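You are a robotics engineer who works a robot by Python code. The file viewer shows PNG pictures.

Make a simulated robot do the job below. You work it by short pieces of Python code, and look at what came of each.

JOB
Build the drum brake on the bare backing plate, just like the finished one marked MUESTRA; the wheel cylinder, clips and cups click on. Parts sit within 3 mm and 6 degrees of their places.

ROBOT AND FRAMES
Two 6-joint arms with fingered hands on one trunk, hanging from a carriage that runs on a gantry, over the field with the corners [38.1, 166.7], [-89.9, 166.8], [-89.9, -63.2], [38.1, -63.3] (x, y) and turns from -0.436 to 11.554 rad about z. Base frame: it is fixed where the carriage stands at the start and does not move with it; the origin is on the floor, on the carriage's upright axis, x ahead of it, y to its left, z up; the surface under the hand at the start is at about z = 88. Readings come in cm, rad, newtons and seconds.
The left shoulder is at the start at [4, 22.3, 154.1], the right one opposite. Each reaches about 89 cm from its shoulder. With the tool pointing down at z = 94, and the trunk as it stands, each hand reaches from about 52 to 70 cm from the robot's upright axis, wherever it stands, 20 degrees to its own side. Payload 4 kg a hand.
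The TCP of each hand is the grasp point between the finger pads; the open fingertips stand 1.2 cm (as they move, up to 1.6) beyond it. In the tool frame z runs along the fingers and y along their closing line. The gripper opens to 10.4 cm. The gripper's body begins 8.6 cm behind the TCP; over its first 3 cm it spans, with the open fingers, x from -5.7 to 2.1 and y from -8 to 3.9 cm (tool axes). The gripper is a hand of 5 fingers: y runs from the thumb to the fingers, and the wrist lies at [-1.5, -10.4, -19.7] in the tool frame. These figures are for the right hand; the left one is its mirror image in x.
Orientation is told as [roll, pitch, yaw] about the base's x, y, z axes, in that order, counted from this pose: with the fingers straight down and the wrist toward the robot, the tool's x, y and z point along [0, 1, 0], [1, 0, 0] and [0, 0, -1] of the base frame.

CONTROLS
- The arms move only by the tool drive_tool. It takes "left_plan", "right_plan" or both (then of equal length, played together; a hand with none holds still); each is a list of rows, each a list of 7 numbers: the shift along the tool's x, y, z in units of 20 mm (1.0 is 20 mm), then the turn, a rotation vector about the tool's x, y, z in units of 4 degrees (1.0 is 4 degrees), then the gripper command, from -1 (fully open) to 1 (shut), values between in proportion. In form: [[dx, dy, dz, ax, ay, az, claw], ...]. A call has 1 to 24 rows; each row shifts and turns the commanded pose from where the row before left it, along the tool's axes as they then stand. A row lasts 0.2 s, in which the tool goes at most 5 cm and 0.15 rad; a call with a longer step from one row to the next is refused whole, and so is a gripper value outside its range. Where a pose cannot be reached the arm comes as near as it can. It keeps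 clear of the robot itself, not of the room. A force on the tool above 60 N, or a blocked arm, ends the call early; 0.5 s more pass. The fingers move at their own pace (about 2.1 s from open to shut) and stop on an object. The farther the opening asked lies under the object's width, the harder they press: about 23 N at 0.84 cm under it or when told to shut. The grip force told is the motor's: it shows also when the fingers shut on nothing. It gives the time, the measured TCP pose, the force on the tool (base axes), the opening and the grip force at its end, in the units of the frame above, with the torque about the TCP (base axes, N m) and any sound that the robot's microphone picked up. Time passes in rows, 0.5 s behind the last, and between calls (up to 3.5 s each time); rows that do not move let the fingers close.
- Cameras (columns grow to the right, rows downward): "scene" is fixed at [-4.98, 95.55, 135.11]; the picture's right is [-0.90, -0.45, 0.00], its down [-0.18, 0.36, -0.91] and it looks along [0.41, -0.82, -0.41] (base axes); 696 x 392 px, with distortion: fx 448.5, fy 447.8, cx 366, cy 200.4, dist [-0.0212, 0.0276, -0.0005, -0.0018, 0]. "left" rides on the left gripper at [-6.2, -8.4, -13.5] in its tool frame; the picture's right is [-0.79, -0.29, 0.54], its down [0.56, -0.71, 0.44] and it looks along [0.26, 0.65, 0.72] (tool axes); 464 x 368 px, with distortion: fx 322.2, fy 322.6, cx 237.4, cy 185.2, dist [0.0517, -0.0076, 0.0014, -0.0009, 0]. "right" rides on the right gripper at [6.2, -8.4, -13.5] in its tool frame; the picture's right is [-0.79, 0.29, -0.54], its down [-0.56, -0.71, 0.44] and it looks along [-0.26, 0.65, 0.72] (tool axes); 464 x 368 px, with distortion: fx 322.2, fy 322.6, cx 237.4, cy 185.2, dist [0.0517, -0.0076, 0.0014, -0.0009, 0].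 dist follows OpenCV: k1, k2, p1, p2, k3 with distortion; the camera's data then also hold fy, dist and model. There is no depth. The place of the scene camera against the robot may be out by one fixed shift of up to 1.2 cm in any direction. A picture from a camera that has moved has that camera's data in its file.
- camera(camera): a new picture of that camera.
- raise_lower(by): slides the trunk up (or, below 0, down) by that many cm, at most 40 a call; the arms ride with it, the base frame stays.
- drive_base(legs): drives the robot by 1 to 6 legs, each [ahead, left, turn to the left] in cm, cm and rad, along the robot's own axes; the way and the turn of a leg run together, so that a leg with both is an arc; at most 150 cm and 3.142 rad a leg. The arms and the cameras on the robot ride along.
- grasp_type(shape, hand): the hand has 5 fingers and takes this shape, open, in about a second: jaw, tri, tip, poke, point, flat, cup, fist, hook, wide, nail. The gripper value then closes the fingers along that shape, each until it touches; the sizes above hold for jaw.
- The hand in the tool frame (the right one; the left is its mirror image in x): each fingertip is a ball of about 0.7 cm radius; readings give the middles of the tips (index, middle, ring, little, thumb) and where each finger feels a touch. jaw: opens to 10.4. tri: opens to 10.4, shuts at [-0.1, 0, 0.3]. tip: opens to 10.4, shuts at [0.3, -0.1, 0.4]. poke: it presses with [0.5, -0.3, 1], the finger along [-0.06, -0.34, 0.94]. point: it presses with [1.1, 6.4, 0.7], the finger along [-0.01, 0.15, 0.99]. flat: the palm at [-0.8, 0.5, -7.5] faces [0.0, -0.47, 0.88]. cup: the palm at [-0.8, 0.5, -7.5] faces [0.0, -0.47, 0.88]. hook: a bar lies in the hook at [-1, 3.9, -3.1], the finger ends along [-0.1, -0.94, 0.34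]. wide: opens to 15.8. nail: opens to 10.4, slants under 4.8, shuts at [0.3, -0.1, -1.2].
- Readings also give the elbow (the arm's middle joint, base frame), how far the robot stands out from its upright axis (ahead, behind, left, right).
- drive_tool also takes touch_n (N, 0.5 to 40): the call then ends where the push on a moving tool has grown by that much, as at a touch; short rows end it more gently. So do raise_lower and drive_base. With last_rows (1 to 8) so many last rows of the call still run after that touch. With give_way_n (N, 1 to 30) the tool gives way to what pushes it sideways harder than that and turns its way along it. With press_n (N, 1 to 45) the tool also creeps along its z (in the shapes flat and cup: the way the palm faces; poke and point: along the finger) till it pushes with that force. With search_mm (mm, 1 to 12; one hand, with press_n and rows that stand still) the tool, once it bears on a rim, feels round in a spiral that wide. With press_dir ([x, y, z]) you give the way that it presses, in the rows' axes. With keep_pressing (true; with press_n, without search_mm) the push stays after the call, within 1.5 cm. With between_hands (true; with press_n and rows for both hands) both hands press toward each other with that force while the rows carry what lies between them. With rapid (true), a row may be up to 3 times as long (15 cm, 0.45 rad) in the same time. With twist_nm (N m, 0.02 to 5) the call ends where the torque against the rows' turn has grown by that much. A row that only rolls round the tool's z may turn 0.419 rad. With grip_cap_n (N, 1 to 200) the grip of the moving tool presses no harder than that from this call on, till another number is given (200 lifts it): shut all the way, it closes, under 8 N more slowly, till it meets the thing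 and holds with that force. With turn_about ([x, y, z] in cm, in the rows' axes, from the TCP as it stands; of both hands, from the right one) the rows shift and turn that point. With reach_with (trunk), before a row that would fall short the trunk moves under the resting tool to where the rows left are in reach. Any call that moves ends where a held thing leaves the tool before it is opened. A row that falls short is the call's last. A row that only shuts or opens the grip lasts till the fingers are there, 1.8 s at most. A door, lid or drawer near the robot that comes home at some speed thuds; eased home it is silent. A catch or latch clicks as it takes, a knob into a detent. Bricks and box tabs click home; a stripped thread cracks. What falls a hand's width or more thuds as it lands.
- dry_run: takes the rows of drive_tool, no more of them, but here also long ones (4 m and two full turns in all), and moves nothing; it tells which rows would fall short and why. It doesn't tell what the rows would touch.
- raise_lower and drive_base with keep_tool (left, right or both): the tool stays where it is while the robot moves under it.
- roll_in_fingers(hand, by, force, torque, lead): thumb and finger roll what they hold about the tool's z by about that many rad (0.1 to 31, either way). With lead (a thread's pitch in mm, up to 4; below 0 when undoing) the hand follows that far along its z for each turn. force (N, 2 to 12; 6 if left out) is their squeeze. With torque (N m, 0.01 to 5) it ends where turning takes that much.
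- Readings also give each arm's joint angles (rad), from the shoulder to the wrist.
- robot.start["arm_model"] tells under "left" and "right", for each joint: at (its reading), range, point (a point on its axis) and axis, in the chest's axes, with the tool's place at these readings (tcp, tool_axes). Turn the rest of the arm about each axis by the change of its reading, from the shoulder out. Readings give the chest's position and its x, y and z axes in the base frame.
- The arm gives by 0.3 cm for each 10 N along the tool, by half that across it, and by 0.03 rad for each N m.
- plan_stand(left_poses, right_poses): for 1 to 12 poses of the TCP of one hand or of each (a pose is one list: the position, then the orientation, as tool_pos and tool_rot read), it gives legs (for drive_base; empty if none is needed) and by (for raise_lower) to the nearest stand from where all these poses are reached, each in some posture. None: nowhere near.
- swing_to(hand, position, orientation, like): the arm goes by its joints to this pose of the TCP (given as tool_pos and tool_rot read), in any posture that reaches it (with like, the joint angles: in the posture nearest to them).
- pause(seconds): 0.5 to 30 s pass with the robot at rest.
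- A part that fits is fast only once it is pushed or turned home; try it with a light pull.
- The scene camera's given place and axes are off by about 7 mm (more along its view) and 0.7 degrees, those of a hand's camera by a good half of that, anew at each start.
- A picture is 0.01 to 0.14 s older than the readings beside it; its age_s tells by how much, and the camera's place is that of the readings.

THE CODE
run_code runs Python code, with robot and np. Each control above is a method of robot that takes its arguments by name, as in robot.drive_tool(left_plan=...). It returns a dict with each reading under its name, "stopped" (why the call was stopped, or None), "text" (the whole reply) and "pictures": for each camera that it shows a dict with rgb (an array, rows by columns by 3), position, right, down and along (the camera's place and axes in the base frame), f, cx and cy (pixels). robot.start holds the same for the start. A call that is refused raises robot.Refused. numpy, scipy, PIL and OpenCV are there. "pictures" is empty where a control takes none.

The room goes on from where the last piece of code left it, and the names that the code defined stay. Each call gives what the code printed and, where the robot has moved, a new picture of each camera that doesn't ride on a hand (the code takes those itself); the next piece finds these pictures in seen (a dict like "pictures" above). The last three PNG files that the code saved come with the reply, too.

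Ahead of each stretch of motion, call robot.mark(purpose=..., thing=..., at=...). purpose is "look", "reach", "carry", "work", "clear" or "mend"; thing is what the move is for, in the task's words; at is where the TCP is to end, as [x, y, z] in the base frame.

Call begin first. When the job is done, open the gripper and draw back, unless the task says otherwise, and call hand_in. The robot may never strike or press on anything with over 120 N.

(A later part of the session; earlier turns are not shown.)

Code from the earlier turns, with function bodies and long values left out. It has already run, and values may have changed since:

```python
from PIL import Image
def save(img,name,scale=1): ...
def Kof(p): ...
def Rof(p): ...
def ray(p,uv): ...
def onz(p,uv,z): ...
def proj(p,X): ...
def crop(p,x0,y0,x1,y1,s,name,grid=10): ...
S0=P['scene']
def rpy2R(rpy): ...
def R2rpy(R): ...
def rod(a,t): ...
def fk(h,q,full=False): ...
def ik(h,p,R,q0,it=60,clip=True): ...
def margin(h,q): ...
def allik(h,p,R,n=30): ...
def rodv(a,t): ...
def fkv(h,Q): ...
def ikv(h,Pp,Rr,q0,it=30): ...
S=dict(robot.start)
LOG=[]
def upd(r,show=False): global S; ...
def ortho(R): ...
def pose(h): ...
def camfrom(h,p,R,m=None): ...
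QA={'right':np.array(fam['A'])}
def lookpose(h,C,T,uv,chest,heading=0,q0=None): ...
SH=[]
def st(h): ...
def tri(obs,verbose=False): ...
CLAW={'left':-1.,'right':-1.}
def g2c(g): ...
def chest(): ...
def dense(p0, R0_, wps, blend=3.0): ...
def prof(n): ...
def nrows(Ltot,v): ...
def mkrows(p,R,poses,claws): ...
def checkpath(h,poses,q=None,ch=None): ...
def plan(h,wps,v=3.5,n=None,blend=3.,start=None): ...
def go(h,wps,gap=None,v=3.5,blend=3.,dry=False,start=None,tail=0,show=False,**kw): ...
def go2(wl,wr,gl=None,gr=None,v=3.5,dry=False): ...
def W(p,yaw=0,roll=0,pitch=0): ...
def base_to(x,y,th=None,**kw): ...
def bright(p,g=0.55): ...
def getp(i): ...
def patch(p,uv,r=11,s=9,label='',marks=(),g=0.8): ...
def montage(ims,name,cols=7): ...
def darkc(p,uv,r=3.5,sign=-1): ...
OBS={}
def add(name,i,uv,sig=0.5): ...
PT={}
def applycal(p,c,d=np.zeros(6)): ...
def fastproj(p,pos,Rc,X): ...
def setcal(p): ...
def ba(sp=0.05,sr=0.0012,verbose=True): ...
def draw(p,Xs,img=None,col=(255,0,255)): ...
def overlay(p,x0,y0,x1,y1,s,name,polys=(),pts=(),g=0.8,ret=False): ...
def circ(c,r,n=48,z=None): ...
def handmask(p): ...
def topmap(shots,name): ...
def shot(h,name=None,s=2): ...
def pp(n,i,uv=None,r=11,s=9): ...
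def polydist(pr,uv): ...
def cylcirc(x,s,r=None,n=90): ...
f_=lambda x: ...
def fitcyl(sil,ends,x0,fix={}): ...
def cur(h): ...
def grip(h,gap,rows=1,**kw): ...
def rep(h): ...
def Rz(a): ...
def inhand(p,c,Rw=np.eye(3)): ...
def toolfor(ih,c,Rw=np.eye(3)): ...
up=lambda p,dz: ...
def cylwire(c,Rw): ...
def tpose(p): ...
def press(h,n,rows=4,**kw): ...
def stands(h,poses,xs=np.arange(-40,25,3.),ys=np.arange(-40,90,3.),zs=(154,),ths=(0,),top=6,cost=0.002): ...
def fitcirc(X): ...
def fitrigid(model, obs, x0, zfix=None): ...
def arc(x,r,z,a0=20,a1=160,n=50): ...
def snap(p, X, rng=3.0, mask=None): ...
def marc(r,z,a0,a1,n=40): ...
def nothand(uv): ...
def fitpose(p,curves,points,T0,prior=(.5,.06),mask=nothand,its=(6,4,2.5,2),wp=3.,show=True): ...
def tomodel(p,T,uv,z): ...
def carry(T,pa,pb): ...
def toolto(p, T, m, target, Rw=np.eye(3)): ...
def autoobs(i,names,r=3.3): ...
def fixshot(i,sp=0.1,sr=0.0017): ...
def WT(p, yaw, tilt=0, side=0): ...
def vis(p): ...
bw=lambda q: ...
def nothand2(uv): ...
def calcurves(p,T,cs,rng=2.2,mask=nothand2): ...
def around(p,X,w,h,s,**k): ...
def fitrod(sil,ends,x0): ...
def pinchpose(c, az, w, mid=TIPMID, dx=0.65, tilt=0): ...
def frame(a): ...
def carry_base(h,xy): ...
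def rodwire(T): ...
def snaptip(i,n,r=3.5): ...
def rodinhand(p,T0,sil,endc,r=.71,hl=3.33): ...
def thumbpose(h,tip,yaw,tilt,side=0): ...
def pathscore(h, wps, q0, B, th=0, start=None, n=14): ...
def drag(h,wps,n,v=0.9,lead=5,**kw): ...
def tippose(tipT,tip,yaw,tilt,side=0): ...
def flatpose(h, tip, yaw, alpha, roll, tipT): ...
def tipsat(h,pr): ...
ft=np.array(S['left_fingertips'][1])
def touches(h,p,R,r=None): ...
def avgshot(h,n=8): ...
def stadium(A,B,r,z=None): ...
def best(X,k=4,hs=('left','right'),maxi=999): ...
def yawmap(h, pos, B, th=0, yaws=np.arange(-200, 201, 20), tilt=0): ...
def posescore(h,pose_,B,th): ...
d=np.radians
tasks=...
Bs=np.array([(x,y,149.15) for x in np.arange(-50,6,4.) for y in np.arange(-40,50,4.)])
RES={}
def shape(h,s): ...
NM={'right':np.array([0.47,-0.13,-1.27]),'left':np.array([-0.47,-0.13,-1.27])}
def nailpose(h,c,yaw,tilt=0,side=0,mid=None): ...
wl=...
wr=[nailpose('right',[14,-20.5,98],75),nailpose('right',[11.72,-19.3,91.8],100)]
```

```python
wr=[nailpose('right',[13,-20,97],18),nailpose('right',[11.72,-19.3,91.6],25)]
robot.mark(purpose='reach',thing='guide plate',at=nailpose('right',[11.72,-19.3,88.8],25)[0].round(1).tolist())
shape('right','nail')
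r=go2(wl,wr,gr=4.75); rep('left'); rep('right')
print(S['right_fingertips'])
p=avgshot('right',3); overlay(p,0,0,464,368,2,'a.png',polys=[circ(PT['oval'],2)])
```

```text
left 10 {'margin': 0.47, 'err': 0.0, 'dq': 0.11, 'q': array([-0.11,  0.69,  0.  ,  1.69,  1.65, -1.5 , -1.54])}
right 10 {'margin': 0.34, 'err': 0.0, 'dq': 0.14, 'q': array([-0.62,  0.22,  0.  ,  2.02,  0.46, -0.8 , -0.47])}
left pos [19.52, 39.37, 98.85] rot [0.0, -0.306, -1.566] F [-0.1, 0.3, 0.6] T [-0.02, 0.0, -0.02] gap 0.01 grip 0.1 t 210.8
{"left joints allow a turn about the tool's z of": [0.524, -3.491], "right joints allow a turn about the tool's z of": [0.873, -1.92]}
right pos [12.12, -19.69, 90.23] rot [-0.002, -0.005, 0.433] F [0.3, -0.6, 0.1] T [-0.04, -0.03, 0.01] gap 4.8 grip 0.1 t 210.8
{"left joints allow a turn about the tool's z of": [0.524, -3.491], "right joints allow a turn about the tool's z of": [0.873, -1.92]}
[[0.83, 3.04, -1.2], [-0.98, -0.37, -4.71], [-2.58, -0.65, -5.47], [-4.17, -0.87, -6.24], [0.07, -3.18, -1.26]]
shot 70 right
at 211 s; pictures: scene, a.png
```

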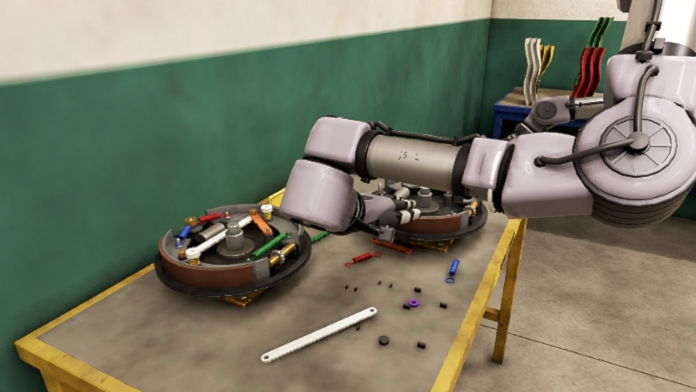

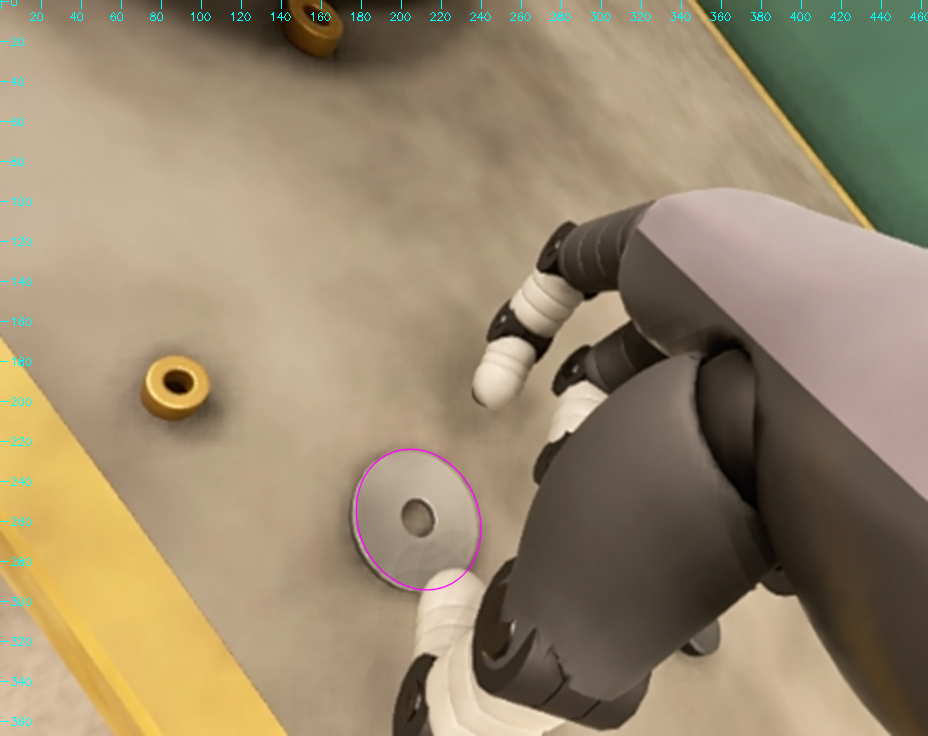

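```python
def tips(h):
    p,R=pose(h); return np.array([(p+R@np.array(t)) for t in S[h+'_fingertips']]).round(2)
def info(h):
    rep(h); t=tips(h); print('idx',t[0],'thumb',t[4],'tool',S[h+'_fingertips'][0],S[h+'_fingertips'][4]); 
    if h+'_touch' in LOG[-1]: print('touch',touches(h,*pose(h),LOG[-1]))
r=go('right',[nailpose('right',[11.72,-19.3,89.2],25,mid=np.array([.45,-.07,-1.23]))],v=1.2); info('right')
press('right',3,rows=5); info('right')
```

```text
right pos [11.96, -19.75, 88.1] rot [0.0, 0.004, 0.441] F [0.7, 0.1, -0.4] T [0.02, 0.03, 0.04] gap 4.8 grip 0.0 t 211.7
{"right joints allow a turn about the tool's z of": [1.047, -1.92]}
idx [ 14.36 -17.7   89.29] thumb [  9.06 -21.04  89.37] tool [0.83, 3.04, -1.2] [0.07, -3.18, -1.26]
right pos [11.96, -19.62, 87.59] rot [0.0, 0.004, 0.441] F [-0.2, -0.4, 1.4] T [0.02, 0.0, 0.0] gap 4.77 grip 0.2 t 213.1
{'left_mean force': [0.29, 0.07, 0.08], 'right_mean force': [-0.04, -0.07, 0.25], 'right_touch': [[1.2, 2.66, -0.49], None, None, None, [0.52, -2.86, -0.55]], "right joints allow a turn about the tool's z of": [1.047, -1.92]}
right pos [11.96, -19.62, 87.59] rot [0.0, 0.004, 0.441] F [-0.2, -0.4, 1.4] T [0.02, 0.0, 0.0] gap 4.77 grip 0.2 t 213.1
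{'left_mean force': [0.29, 0.07, 0.08], 'right_mean force': [-0.04, -0.07, 0.25], 'right_touch': [[1.2, 2.66, -0.49], None, None, None, [0.52, -2.86, -0.55]], "right joints allow a turn about the tool's z of": [1.047, -1.92]}
idx [ 14.3  -17.52  88.78] thumb [  9.06 -20.91  88.86] tool [0.9, 3.01, -1.2] [0.07, -3.18, -1.26]
touch [[13.86, -17.4, 88.07], None, None, None, [9.15, -20.37, 88.15]]
at 213 s; pictures: scene
```

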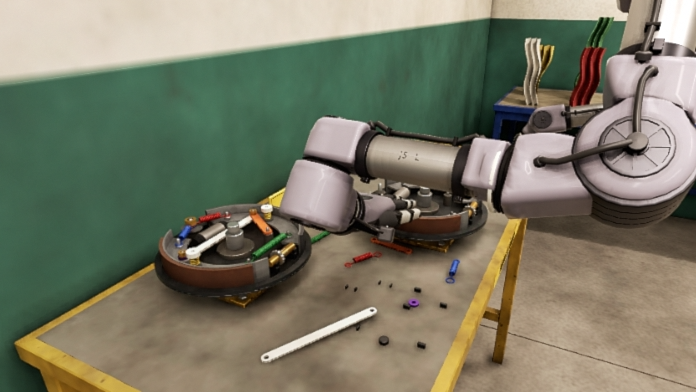

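```python
CLAW['right']=1.
r=upd(robot.drive_tool(right_plan=[[0,0,0,0,0,0,1.]]*3,press_n=3,grip_cap_n=5)); info('right')
p=avgshot('right',2); Image.fromarray(around(p,PT['oval'],200,180,4,polys=[circ(PT['oval'],2)])).save('a.png')
```

```text
right pos [11.92, -19.84, 87.51] rot [0.0, 0.004, 0.441] F [-0.7, -0.8, 4.7] T [0.03, -0.03, 0.02] gap 3.38 grip 4.5 t 214.8
{'left_mean force': [0.13, -0.18, 0.12], 'right_mean force': [-0.08, 0.31, 3.63], 'right_touch': [[0.68, 1.81, -0.71], None, None, None, [0.1, -2.14, -0.64]], "right joints allow a turn about the tool's z of": [1.047, -1.92]}
idx [ 13.56 -18.2   88.72] thumb [  9.56 -21.03  88.82] tool [0.78, 2.18, -1.22] [-0.07, -2.65, -1.3]
touch [[13.27, -18.45, 88.21], None, None, None, [9.94, -20.66, 88.16]]
shot 71 right
at 215 s; pictures: scene, a.png
```

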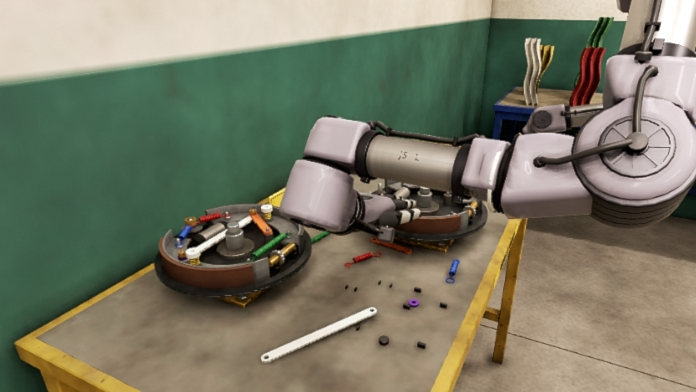

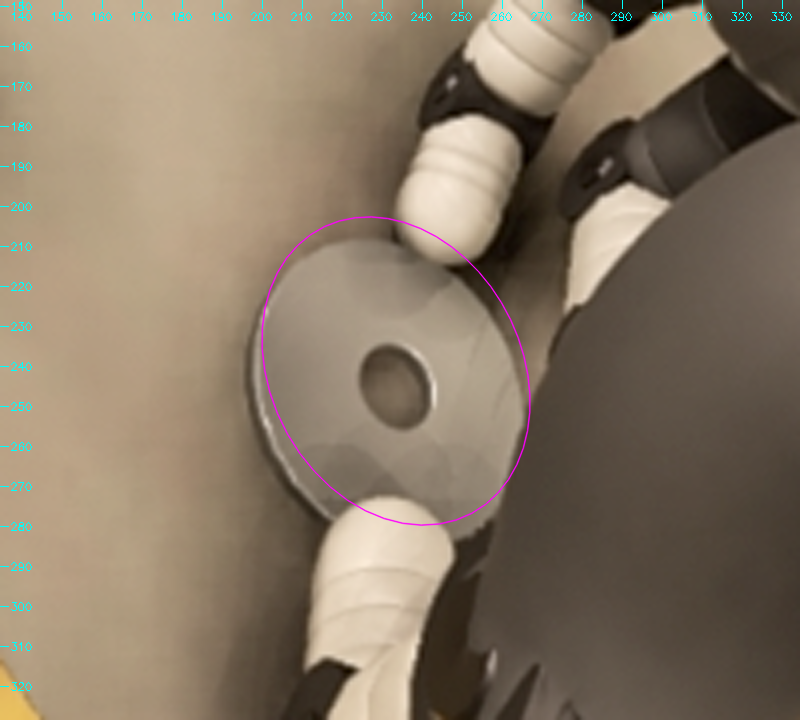

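```python
p,R=pose('right')
robot.mark(purpose='carry',thing='guide plate',at=[33.8,8.8,95.0])
r=upd(robot.drive_tool(right_plan=[[0,0,-.4,0,0,0,1.]]*4)); info('right')
p=avgshot('right',3); overlay(p,150,160,330,330,5,'a.png')
```

```text
right pos [11.93, -19.84, 90.65] rot [-0.001, 0.004, 0.441] F [-1.1, 0.1, -0.7] T [-0.02, -0.01, 0.01] gap 3.3 grip 5.6 t 215.9
{'right_touch': [[0.7, 1.82, -0.51], None, None, None, [0.01, -2.06, -0.65]], "right joints allow a turn about the tool's z of": [0.873, -1.745]}
idx [ 13.57 -18.2   91.86] thumb [  9.57 -21.03  91.96] tool [0.78, 2.18, -1.22] [-0.07, -2.65, -1.3]
touch [[13.28, -18.43, 91.15], None, None, None, [10.06, -20.71, 91.31]]
shot 72 right
at 216 s; pictures: scene, a.png
```

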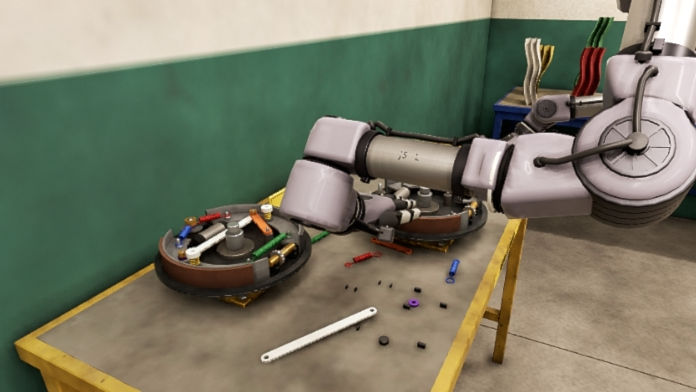

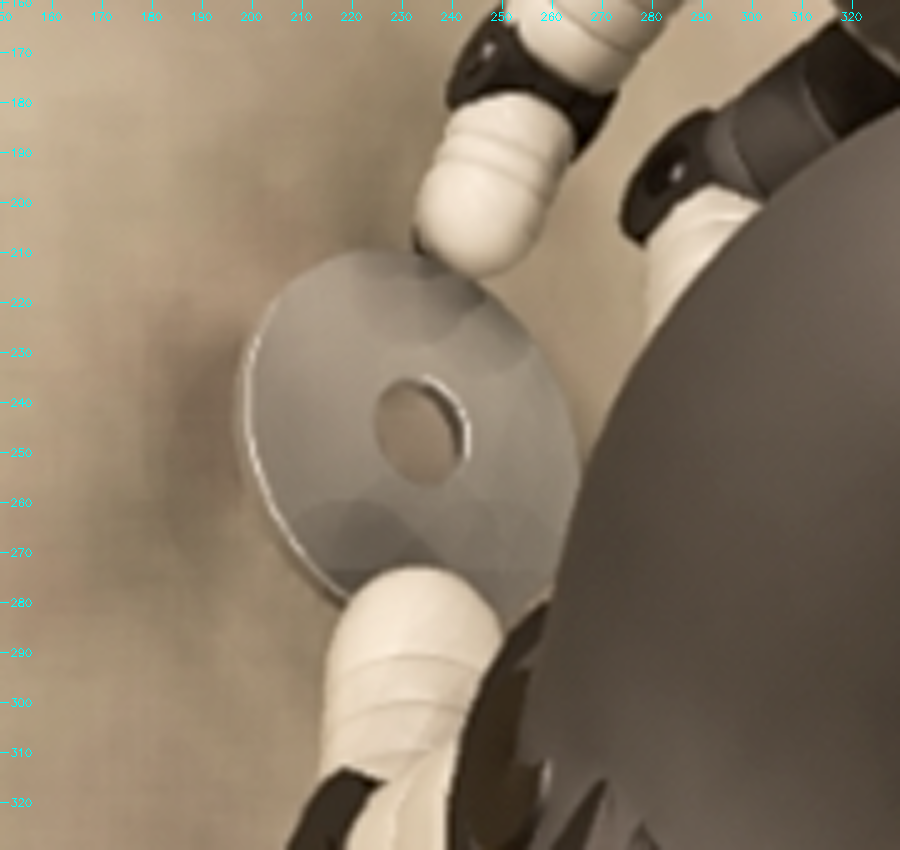

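```python
tasks['anch']=WT([33.8,8.8,95],d(165))
Bs=np.array([(x,y,z) for x in np.arange(-42,6,3.) for y in np.arange(-33,30,3.) for z in (149.15,)])
RES={}
for th in (55,65,75,85):
    sc={k:posescore('right',v,Bs,d(th)) for k,v in tasks.items() if k!='guide'}; RES[th]=sc
    for grp in (['anch','bpick','bplace'],['anch','bpick','bplace','rpickA','rplaceA'],['anch','bpick','bplace','rpickB','rplaceB']):
        m=np.min([sc[k] for k in grp],0); j=m.argmax(); print(th,len(grp),grp[-1],round(m[j],2),Bs[j],{k:round(float(v[j]),2) for k,v in sc.items()})
print(chest(),S['stands out'],S['trunk travel left (down, up)'])
```

```text
55 3 bplace 0.25 [-27.    18.   149.15] {'anch': 0.28, 'bpick': 0.25, 'bplace': 0.49, 'rpickA': 0.52, 'rplaceA': 0.48, 'rpickB': 0.47, 'rplaceB': -1.0}
55 5 rplaceA 0.25 [-27.    18.   149.15] {'anch': 0.28, 'bpick': 0.25, 'bplace': 0.49, 'rpickA': 0.52, 'rplaceA': 0.48, 'rpickB': 0.47, 'rplaceB': -1.0}
55 5 rplaceB 0.19 [-27.    12.   149.15] {'anch': 0.21, 'bpick': 0.19, 'bplace': 0.67, 'rpickA': 0.52, 'rplaceA': 0.39, 'rpickB': 0.4, 'rplaceB': 0.69}
65 3 bplace 0.35 [-30.     9.   149.15] {'anch': 0.35, 'bpick': 0.35, 'bplace': 0.53, 'rpickA': 0.56, 'rplaceA': 0.41, 'rpickB': 0.55, 'rplaceB': -1.0}
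65 5 rplaceA 0.35 [-30.     9.   149.15] {'anch': 0.35, 'bpick': 0.35, 'bplace': 0.53, 'rpickA': 0.56, 'rplaceA': 0.41, 'rpickB': 0.55, 'rplaceB': -1.0}
65 5 rplaceB 0.3 [-27.     3.   149.15] {'anch': 0.34, 'bpick': 0.3, 'bplace': 0.69, 'rpickA': 0.59, 'rplaceA': 0.29, 'rpickB': 0.46, 'rplaceB': 0.63}
75 3 bplace 0.43 [-18.   -15.   149.15] {'anch': 0.43, 'bpick': 0.43, 'bplace': 0.56, 'rpickA': 0.48, 'rplaceA': 0.12, 'rpickB': -1.0, 'rplaceB': 0.76}
75 5 rplaceA 0.25 [-27.    -3.   149.15] {'anch': 0.52, 'bpick': 0.42, 'bplace': 0.64, 'rpickA': 0.54, 'rplaceA': 0.25, 'rpickB': 0.51, 'rplaceB': -1.0}
75 5 rplaceB 0.4 [-27.    -9.   149.15] {'anch': 0.4, 'bpick': 0.4, 'bplace': 0.79, 'rpickA': -1.0, 'rplaceA': 0.2, 'rpickB': 0.4, 'rplaceB': 0.65}
85 3 bplace 0.53 [-27.   -12.   149.15] {'anch': 0.56, 'bpick': 0.53, 'bplace': 0.66, 'rpickA': 0.08, 'rplaceA': 0.21, 'rpickB': 0.51, 'rplaceB': -1.0}
85 5 rplaceA 0.18 [ -3.    -3.   149.15] {'anch': 0.2, 'bpick': 0.25, 'bplace': 0.25, 'rpickA': 0.73, 'rplaceA': 0.18, 'rpickB': 0.23, 'rplaceB': -1.0}
85 5 rplaceB 0.4 [-12.   -18.   149.15] {'anch': 0.75, 'bpick': 0.48, 'bplace': 0.55, 'rpickA': 0.8, 'rplaceA': 0.01, 'rpickB': 0.4, 'rplaceB': 0.45}
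(array([-14.06,   8.01, 149.15]), array([[ 9.99998870e-01, -1.49999831e-03,  9.99998870e-05],
       [ 1.49999831e-03,  9.99998875e-01,  7.49998729e-08],
       [-9.99998870e-05,  7.49998729e-08,  9.99999995e-01]])) [40.4, 19.8, 52.0, 38.0] [-66.4, 13.6]
at 216 s; pictures: none, as the robot has not moved
```

```python
p,R=pose('right')
r=go('right',[WT([13.5,-21,97],d(35)),WT([16,-25,101],d(60))],v=3); info('right')
r=base_to(-30,9,d(65)); print(S['robot x, y, heading'],S['chest position']); info('right'); rep('left')
```

```text
right pos [16.07, -24.97, 101.05] rot [0.001, -0.001, 1.045] F [0.0, 0.0, -0.9] T [0.02, -0.03, 0.01] gap 3.29 grip 5.1 t 218.3
{'right_touch': [[0.71, 1.89, -0.48], None, None, None, [0.16, -2.16, -0.54]], "right joints allow a turn about the tool's z of": [3.142, -1.047]}
idx [ 16.49 -22.69 102.27] thumb [ 14.67 -27.21 102.29] tool [0.78, 2.18, -1.22] [0.09, -2.64, -1.24]
touch [[16.4, -22.98, 101.53], None, None, None, [14.85, -26.76, 101.59]]
[-29.95, 9.0, 1.135] [-29.94, 9.09, 149.12]
right pos [12.6, 22.51, 101.02] rot [0.0, -0.004, 2.182] F [-0.1, -0.1, -0.1] T [-0.01, -0.02, -0.01] gap 3.29 grip 5.4 t 221.7
{'right_touch': [[0.7, 1.85, -0.52], None, None, None, [0.08, -2.08, -0.45]]}
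idx [ 10.71  23.84 102.25] thumb [ 14.04  20.29 102.25] tool [0.78, 2.18, -1.22] [0.09, -2.64, -1.24]
touch [[10.97, 23.62, 101.55], None, None, None, [13.73, 20.76, 101.46]]
left pos [-44.01, 52.69, 98.77] rot [0.0, -0.309, -0.429] F [0.3, 0.2, 0.3] T [-0.02, 0.01, 0.01] gap 0.01 grip 0.1 t 221.7
{'right_touch': [[0.7, 1.85, -0.52], None, None, None, [0.08, -2.08, -0.45]]}
at 222 s; pictures: scene
```

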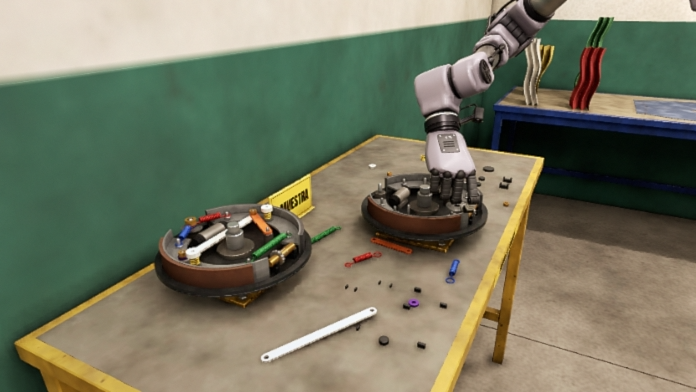

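```python
p=avgshot('right',4); overlay(p,0,0,464,368,2,'a.png',pts=[PT[n] for n in ('purple','gL','gR','lev','pinL','hub','sL','boltA')])
def intool(p,uv,z):
    a,A=tpose(p); o=A.T@(p['position']-a); dd=A.T@ray(p,uv)[0]; return o+dd*(z-o[2])/dd[2]
def tw(p,X):
    a,A=tpose(p); return np.array(X)@A.T+a
m=intool(p,(234,245.7),-0.62); print(m)
overlay(p,180,190,290,300,8,'b.png',polys=[tw(p,circ(m,2.0)),tw(p,circ(m,.53))])
q=avgshot('scene',4); overlay(q,330,215,480,300,8,'c.png')
```

```text
shot 73 right
[ 0.44336217 -0.28537722 -0.62      ]
shot 74 scene
at 222 s; pictures: a.png, b.png, c.png
```

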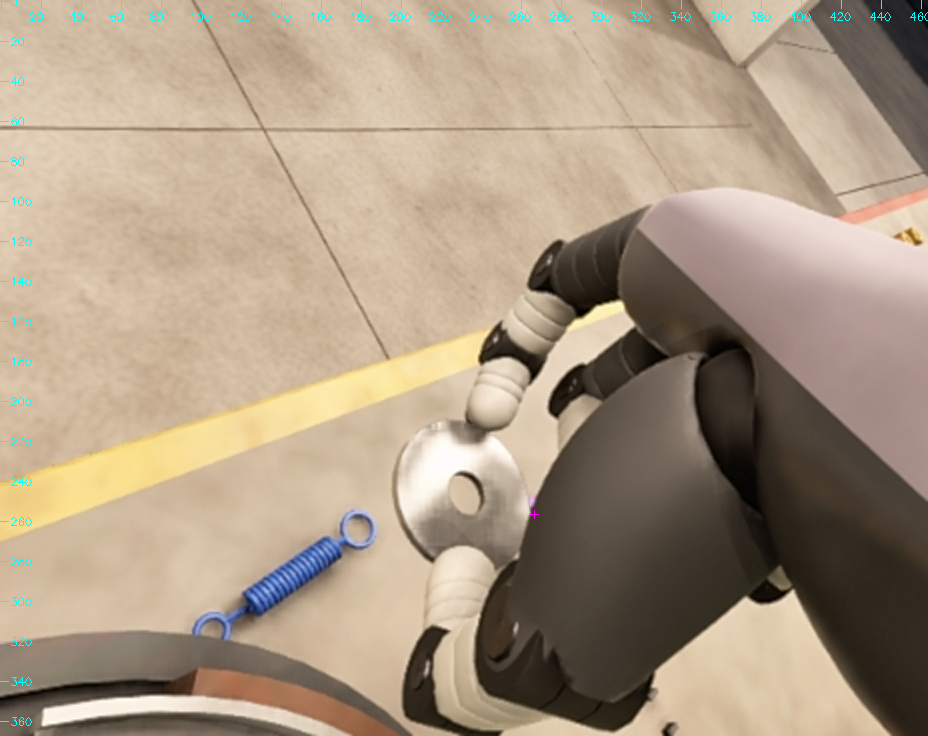

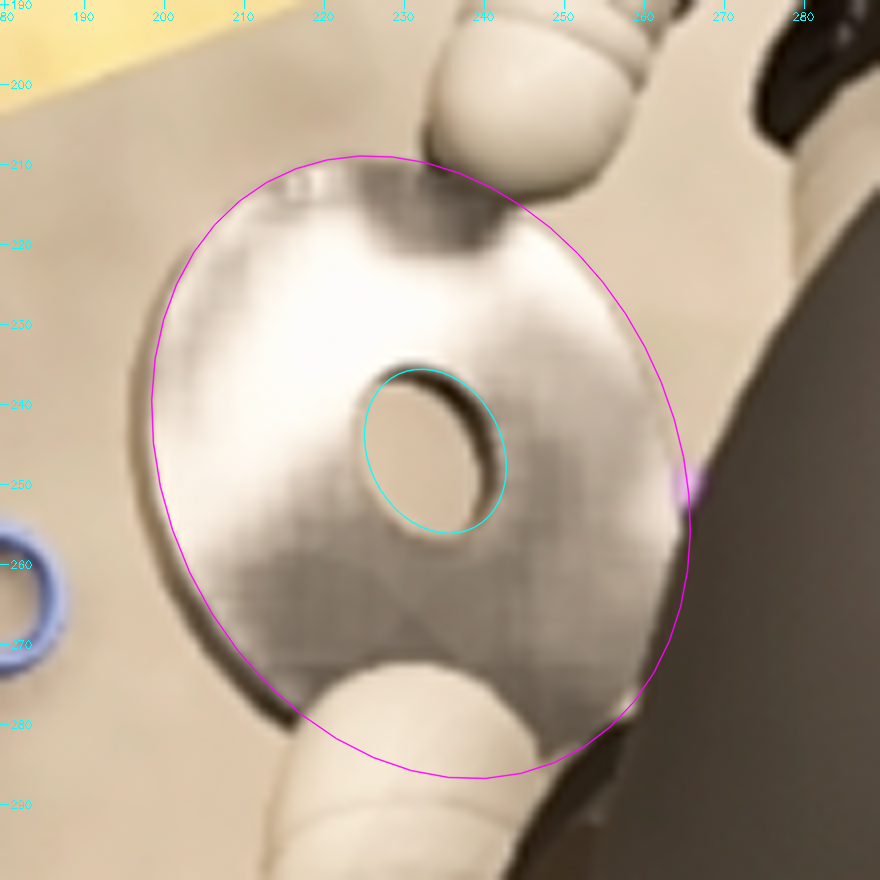

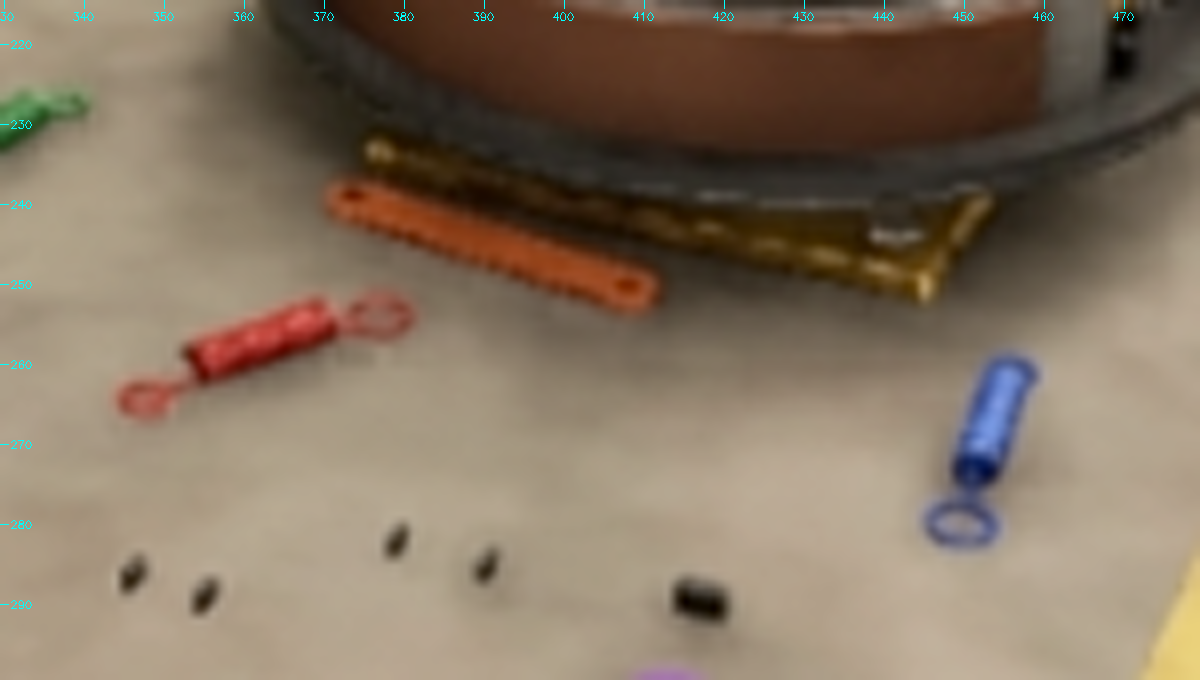

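```python
mg=np.array([0.42,-0.25,-0.58])
A_=PT['anchor']
r=go('right',[nailpose('right',[A_[0]-1,A_[1]+.6,101],163,mid=mg),nailpose('right',[A_[0],A_[1],98.5],165,mid=mg)],v=3); info('right')
p=avgshot('right',4)
names=['anchor','rL','rR','sL','sR','hub','lev','pinR','pinL','gL','gR']
overlay(p,0,0,464,368,2,'a.png',pts=[PT[n] for n in names])
montage([pp(n,p['i'],r=14,s=7) for n in names],'b.png',6)
```

```text
right pos [33.43, 9.31, 97.89] rot [-0.001, 0.001, 2.879] F [0.0, 0.6, -0.7] T [-0.01, -0.02, -0.01] gap 3.29 grip 4.6 t 224.6
{'right_touch': [[0.74, 1.78, -0.54], None, None, None, [0.14, -2.2, -0.48]], "right joints allow a turn about the tool's z of": [1.222, -0.698]}
idx [31.12  9.12 99.11] thumb [35.95  8.54 99.13] tool [0.78, 2.18, -1.22] [0.09, -2.64, -1.24]
touch [[31.52, 9.06, 98.43], None, None, None, [35.52, 8.6, 98.37]]
shot 75 right
at 225 s; pictures: scene, a.png, b.png
```

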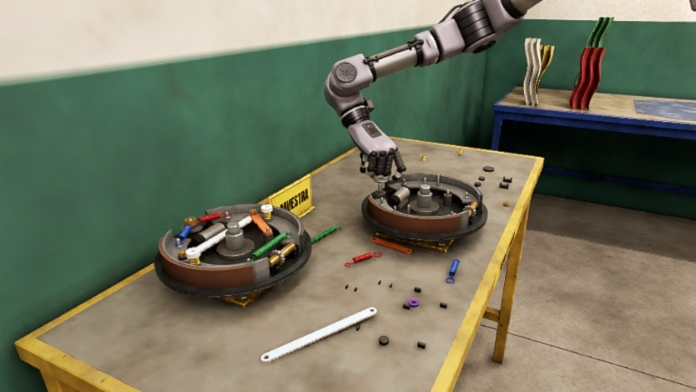

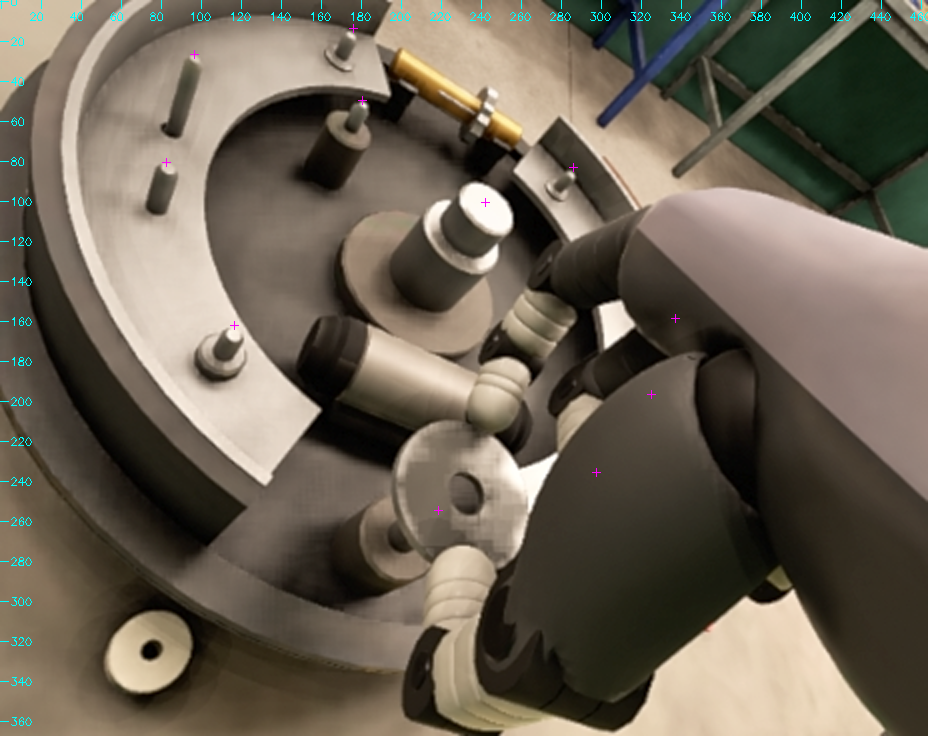

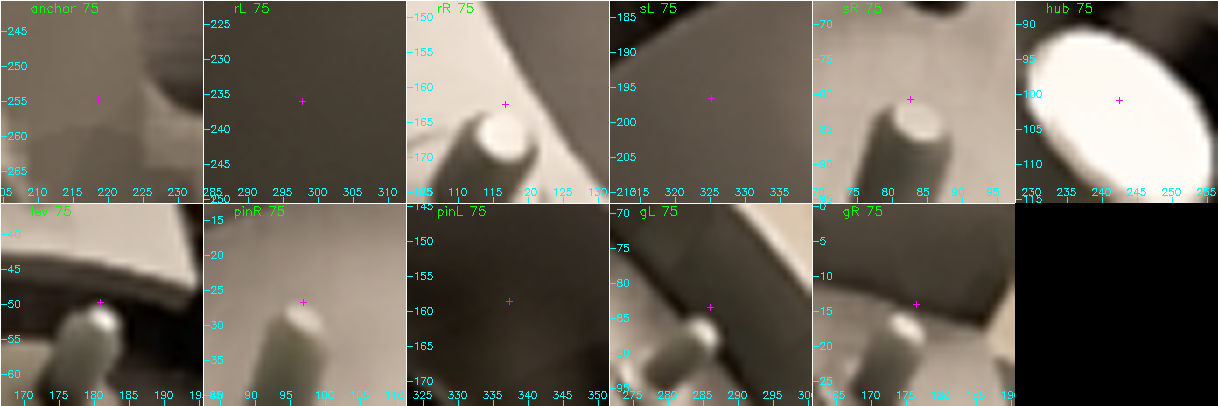

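```python
print({n:list(OBS.get(n,{})) for n in names})
i=75
for n,uv in dict(rR=(116.6,167),sR=(83.8,83.8),lev=(181.2,52.2),pinR=(97.4,29),gL=(284.8,86.9),gR=(175.2,17.3),hub=(242.9,103.6)).items():
    add(n,i,uv,0.6)
c=darkc(SH[i],(75,324.5),6.5); print(c,proj(SH[i],PT['cup1'])); add('cup1',i,c,.6)
fixshot(i,sp=0.15,sr=0.002)
print(tw(SH[i],mg).round(2),PT['anchor'].round(2))
p=SH[i]
Image.fromarray(around(p,PT['anchor']-[0,0,1],110,110,8,polys=[circ(PT['anchor'],1.4,z=95.3),circ(PT['anchor'],.35,z=95.3),circ(PT['anchor'],.35),tw(p,circ(mg,.53))])).save('a.png')
```

```text
{'anchor': [6, 'S', 13, 17, 20, 25, 36], 'rL': [32, 36], 'rR': [36], 'sL': [32, 36], 'sR': [32], 'hub': [6, 'S', 25, 36, 40], 'lev': [6, 'S', 10, 8, 40], 'pinR': [1, 6, 'S', 10, 25, 40], 'pinL': [8, 'S', 16, 21, 32, 36], 'gL': [36], 'gR': [40]}
[ 75.43102405 324.51722337] [ 73.96312028 321.31259495]
DP [-0.13 -0.1   0.09] [ 0.04  0.1  -0.06] [-0.   2.2 -0.6  0.2 -0.4  0.5 -1.5 -0.1 -1.1  0.9  1.3 -1.7  1.7 -2.2  2.  -1. ]
[33.58  8.84 98.7 ] [33.81  8.84 97.25]
at 225 s; pictures: a.png
```

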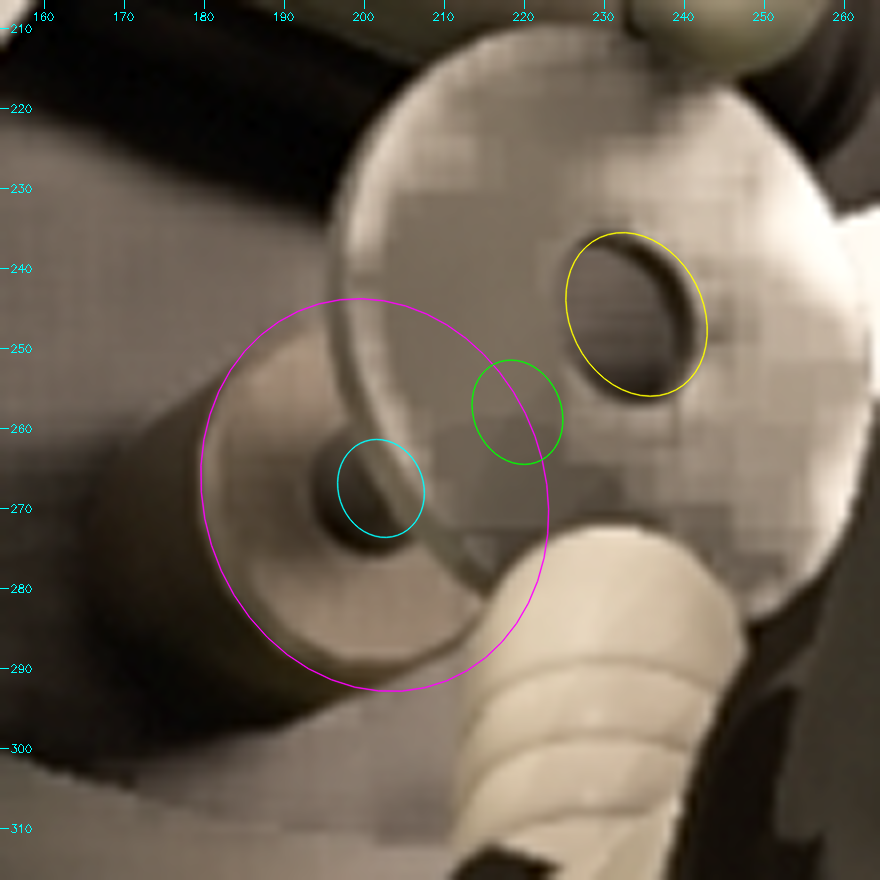

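```python
def rel(h,dv,Rw=None,about=None,**kw):
    p,R=pose(h); dv=np.array(dv,float)
    if Rw is None: w=(p+dv,R)
    else:
        c=p+R@about; w=(c+dv+Rw@(p-c),Rw@R)
    return go(h,[w],**kw)
rel('right',[0.23,0,-1.0],v=0.6); info('right')
p=avgshot('right',3); i=p['i']
montage([pp(n,i,r=14,s=7) for n in ['rR','sR','hub','lev','pinR','gL','gR','cup1']],'b.png',4)
overlay(p,190,210,270,290,10,'a.png',polys=[tw(p,circ(mg,.55))])
```

```text
right pos [33.9, 9.28, 97.1] rot [-0.001, 0.001, 2.877] F [0.4, -0.7, 0.4] T [-0.02, 0.0, -0.03] gap 3.29 grip 5.0 t 225.3
{'right_touch': [[0.75, 1.83, -0.55], None, None, None, [0.14, -2.19, -0.53]], "right joints allow a turn about the tool's z of": [1.396, -0.698]}
idx [31.59  9.1  98.32] thumb [36.42  8.5  98.34] tool [0.78, 2.18, -1.22] [0.09, -2.64, -1.24]
touch [[31.94, 9.03, 97.65], None, None, None, [35.98, 8.57, 97.63]]
shot 76 right
at 225 s; pictures: scene, b.png, a.png
```

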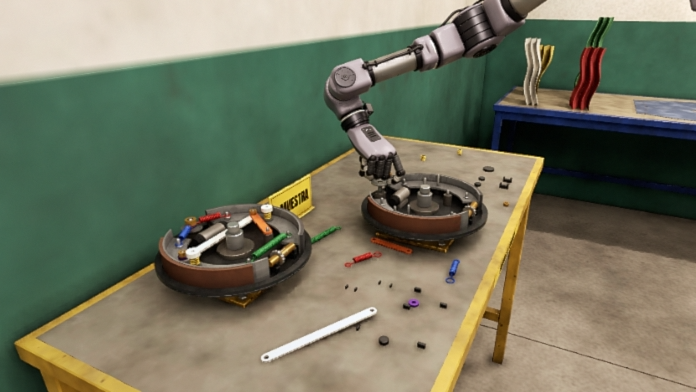

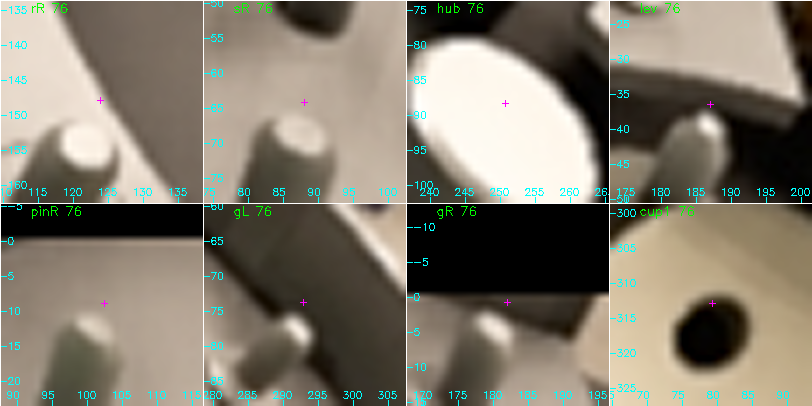

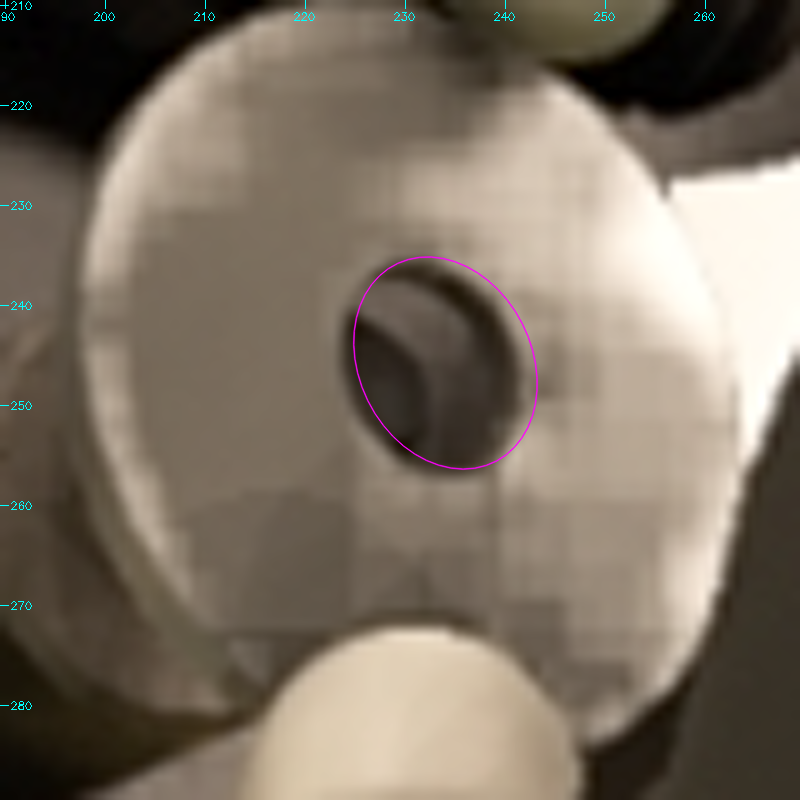

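```python
i=76
def brightobs(i,names,guess=None,r=3.5,sign=1,sig=.6):
    p=SH[i]
    for n in names:
        u=np.array(guess[n],float) if guess and n in guess else proj(p,PT[n])
        c=darkc(p,u,r,sign); add(n,i,c,sig); print(n,c.round(1),(c-proj(p,PT[n])).round(1),end='; ')
    print()
for n,uv in dict(rR=(122,154.4),sR=(87.3,68.7),lev=(186.8,38.2),pinR=(101,12.5),gL=(292,77.8),gR=(180,4.3),hub=(250.3,92)).items(): add(n,i,uv,0.6)
add('cup1',i,darkc(SH[i],(79.5,317),6.5),.6)
fixshot(i,sp=0.15,sr=0.002); p=SH[i]
m=intool(p,(232.7,246.2),-0.55); print(m,tw(p,m).round(2),proj(p,PT['anchor']))
overlay(p,190,210,270,290,10,'a.png',polys=[tw(p,circ(m,.55)),circ(PT['anchor'],.33),circ(PT['anchor'],.45,z=97.1),tw(p,circ(m,2))],g=0.5)
```

```text
DP [-0.22 -0.05  0.12] [ 0.   -0.   -0.06] [ 0.5  1.4 -0.5 -0.2 -1.   2.7 -1.4  0.4 -0.7  0.3  1.4 -2.5  0.4 -2.6  2.  -0.9]
[ 0.47106926 -0.30675961 -0.55      ] [33.85  8.83 97.72] [227.98177135 248.3239524 ]
at 225 s; pictures: a.png
```

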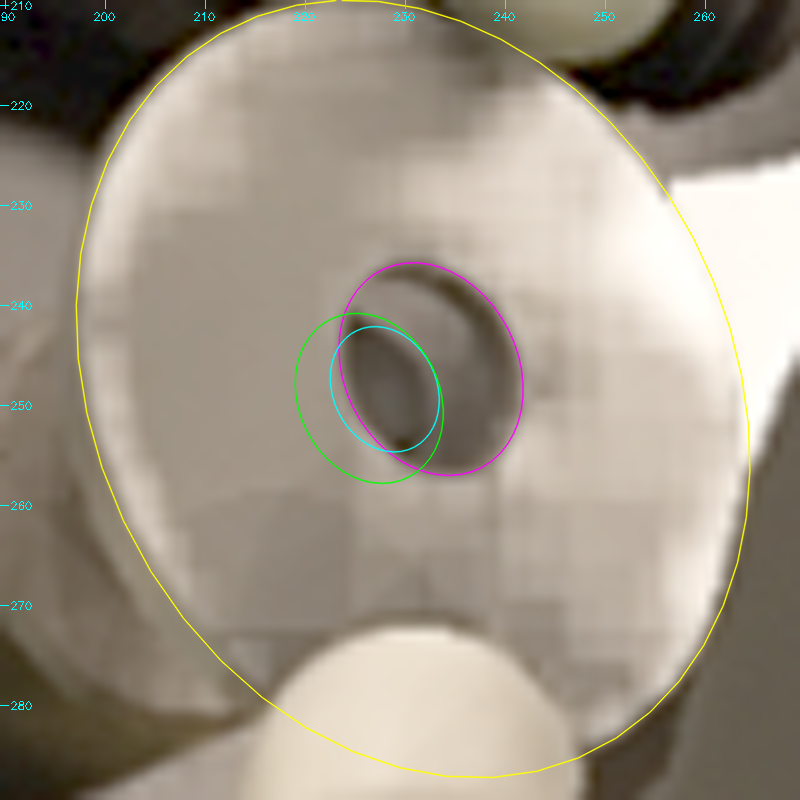

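```python
rel('right',[0.0,-0.03,-2.35],v=0.45,touch_n=2.0); info('right')
p=avgshot('right',2); overlay(p,160,170,310,320,6,'a.png',polys=[circ(PT['anchor'],.33),circ(PT['anchor'],2,z=95.55)])
```

```text
STOPPED: stopped in row 7 (right hand): the force on the tool changed by as much as was asked; the commanded pose now lies on the row's line, as far along as the tool got
right pos [33.93, 9.3, 95.05] rot [0.001, 0.002, 2.877] F [0.8, -0.9, 1.3] T [0.0, 0.05, 0.03] gap 3.26 grip 5.4 t 227.3
{'right_touch': [[0.67, 1.89, -0.52], None, None, None, [-0.02, -2.1, -0.58]], "right joints allow a turn about the tool's z of": [1.396, -0.873], 'stopped in row 7 (right hand)': "the force on the tool changed by as much as was asked; the commanded pose now lies on the row's line, as far along as the tool got"}
idx [31.54  9.12 96.14] thumb [36.32  8.68 96.34] tool [0.8, 2.26, -1.09] [-0.03, -2.47, -1.29]
touch [[31.93, 9.15, 95.57], None, None, None, [35.96, 8.77, 95.63]]
shot 77 right
at 227 s; pictures: scene, a.png
```

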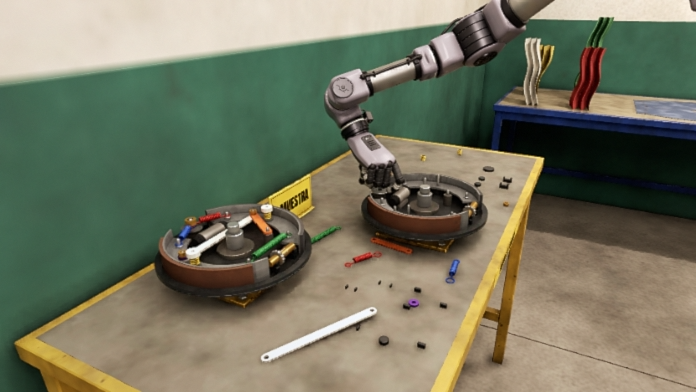

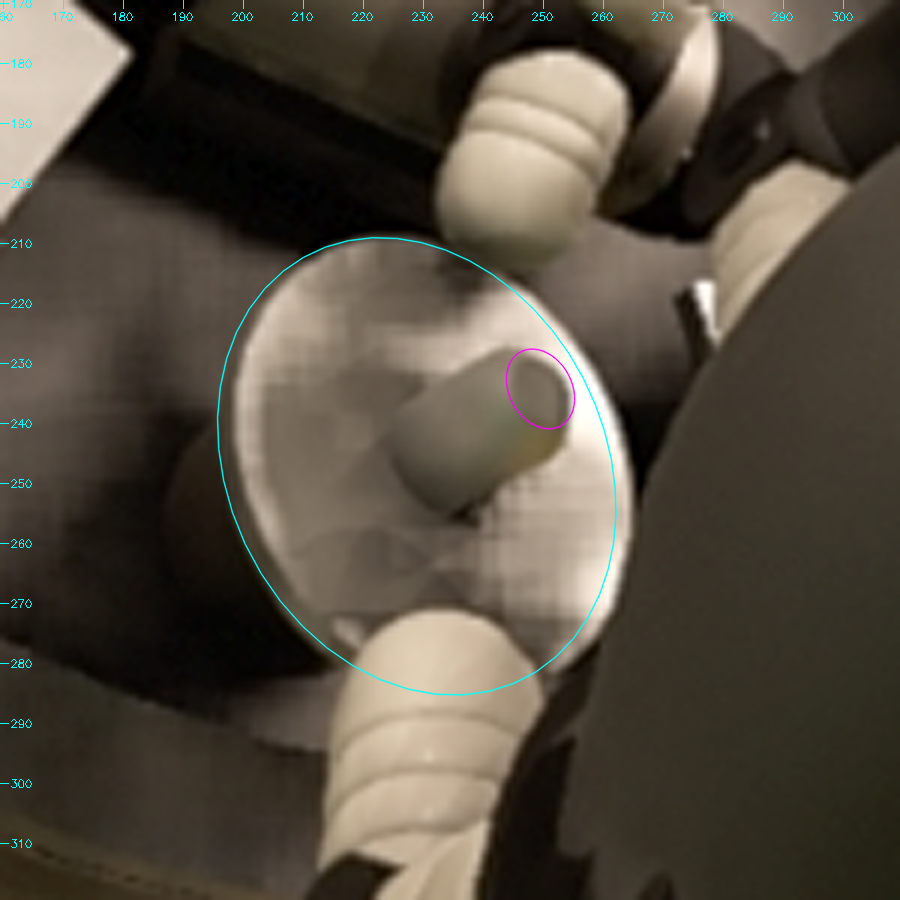

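```python
p=SH[73]
b1=onz(p,(179,264),88.2); b2=onz(p,(106,314),88.2); print(b1,b2,np.linalg.norm(b1-b2))
q=SH[74]; print(onz(q,(449.7,280),88.2),onz(SH[68],(362.5,125),88.2))
overlay(p,85,240,205,330,9,'a.png',polys=[circ(b1,.75),circ(b2,.65)])
robot.mark(purpose='clear',thing='guide plate',at=[33.9,9.3,100.5])
grip('right',4.75); info('right')
rel('right',[0,0,5.5],v=2); info('right')
p=avgshot('right',3); overlay(p,0,0,464,368,2,'b.png',pts=[PT[n] for n in names])
```

```text
[11.20864714 26.33032889 88.2       ] [11.90558127 19.34097594 88.2       ] 7.024013940690636
[11.22601563 26.2868769  88.2       ] [11.27019284 26.41426527 88.2       ]
right pos [33.95, 9.23, 95.19] rot [0.001, 0.001, 2.877] F [0.0, -0.7, 2.0] T [0.02, 0.16, 0.0] gap 4.79 grip 0.0 t 229.0
{'left_mean force': [0.01, -0.17, 0.11], 'right_mean force': [1.55, -0.17, 1.23], 'right_touch': [[1.09, 4.46, -1.17], None, None, None, None], "right joints allow a turn about the tool's z of": [1.396, -0.873]}
idx [30.73  9.22 96.39] thumb [36.98  8.32 96.51] tool [0.85, 3.11, -1.2] [0.09, -3.16, -1.32]
touch [[29.36, 9.35, 96.36], None, None, None, None]
right pos [33.8, 9.29, 100.65] rot [0.001, 0.008, 2.879] F [1.0, 0.8, -0.2] T [0.02, 0.01, -0.02] gap 4.78 grip 0.0 t 230.2
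{"right joints allow a turn about the tool's z of": [0.873, -0.698]}
idx [ 30.68   9.19 101.78] thumb [ 36.82   8.39 102.  ] tool [0.91, 2.98, -1.15] [0.09, -3.16, -1.32]
shot 78 right
at 230 s; pictures: scene, a.png, b.png
```

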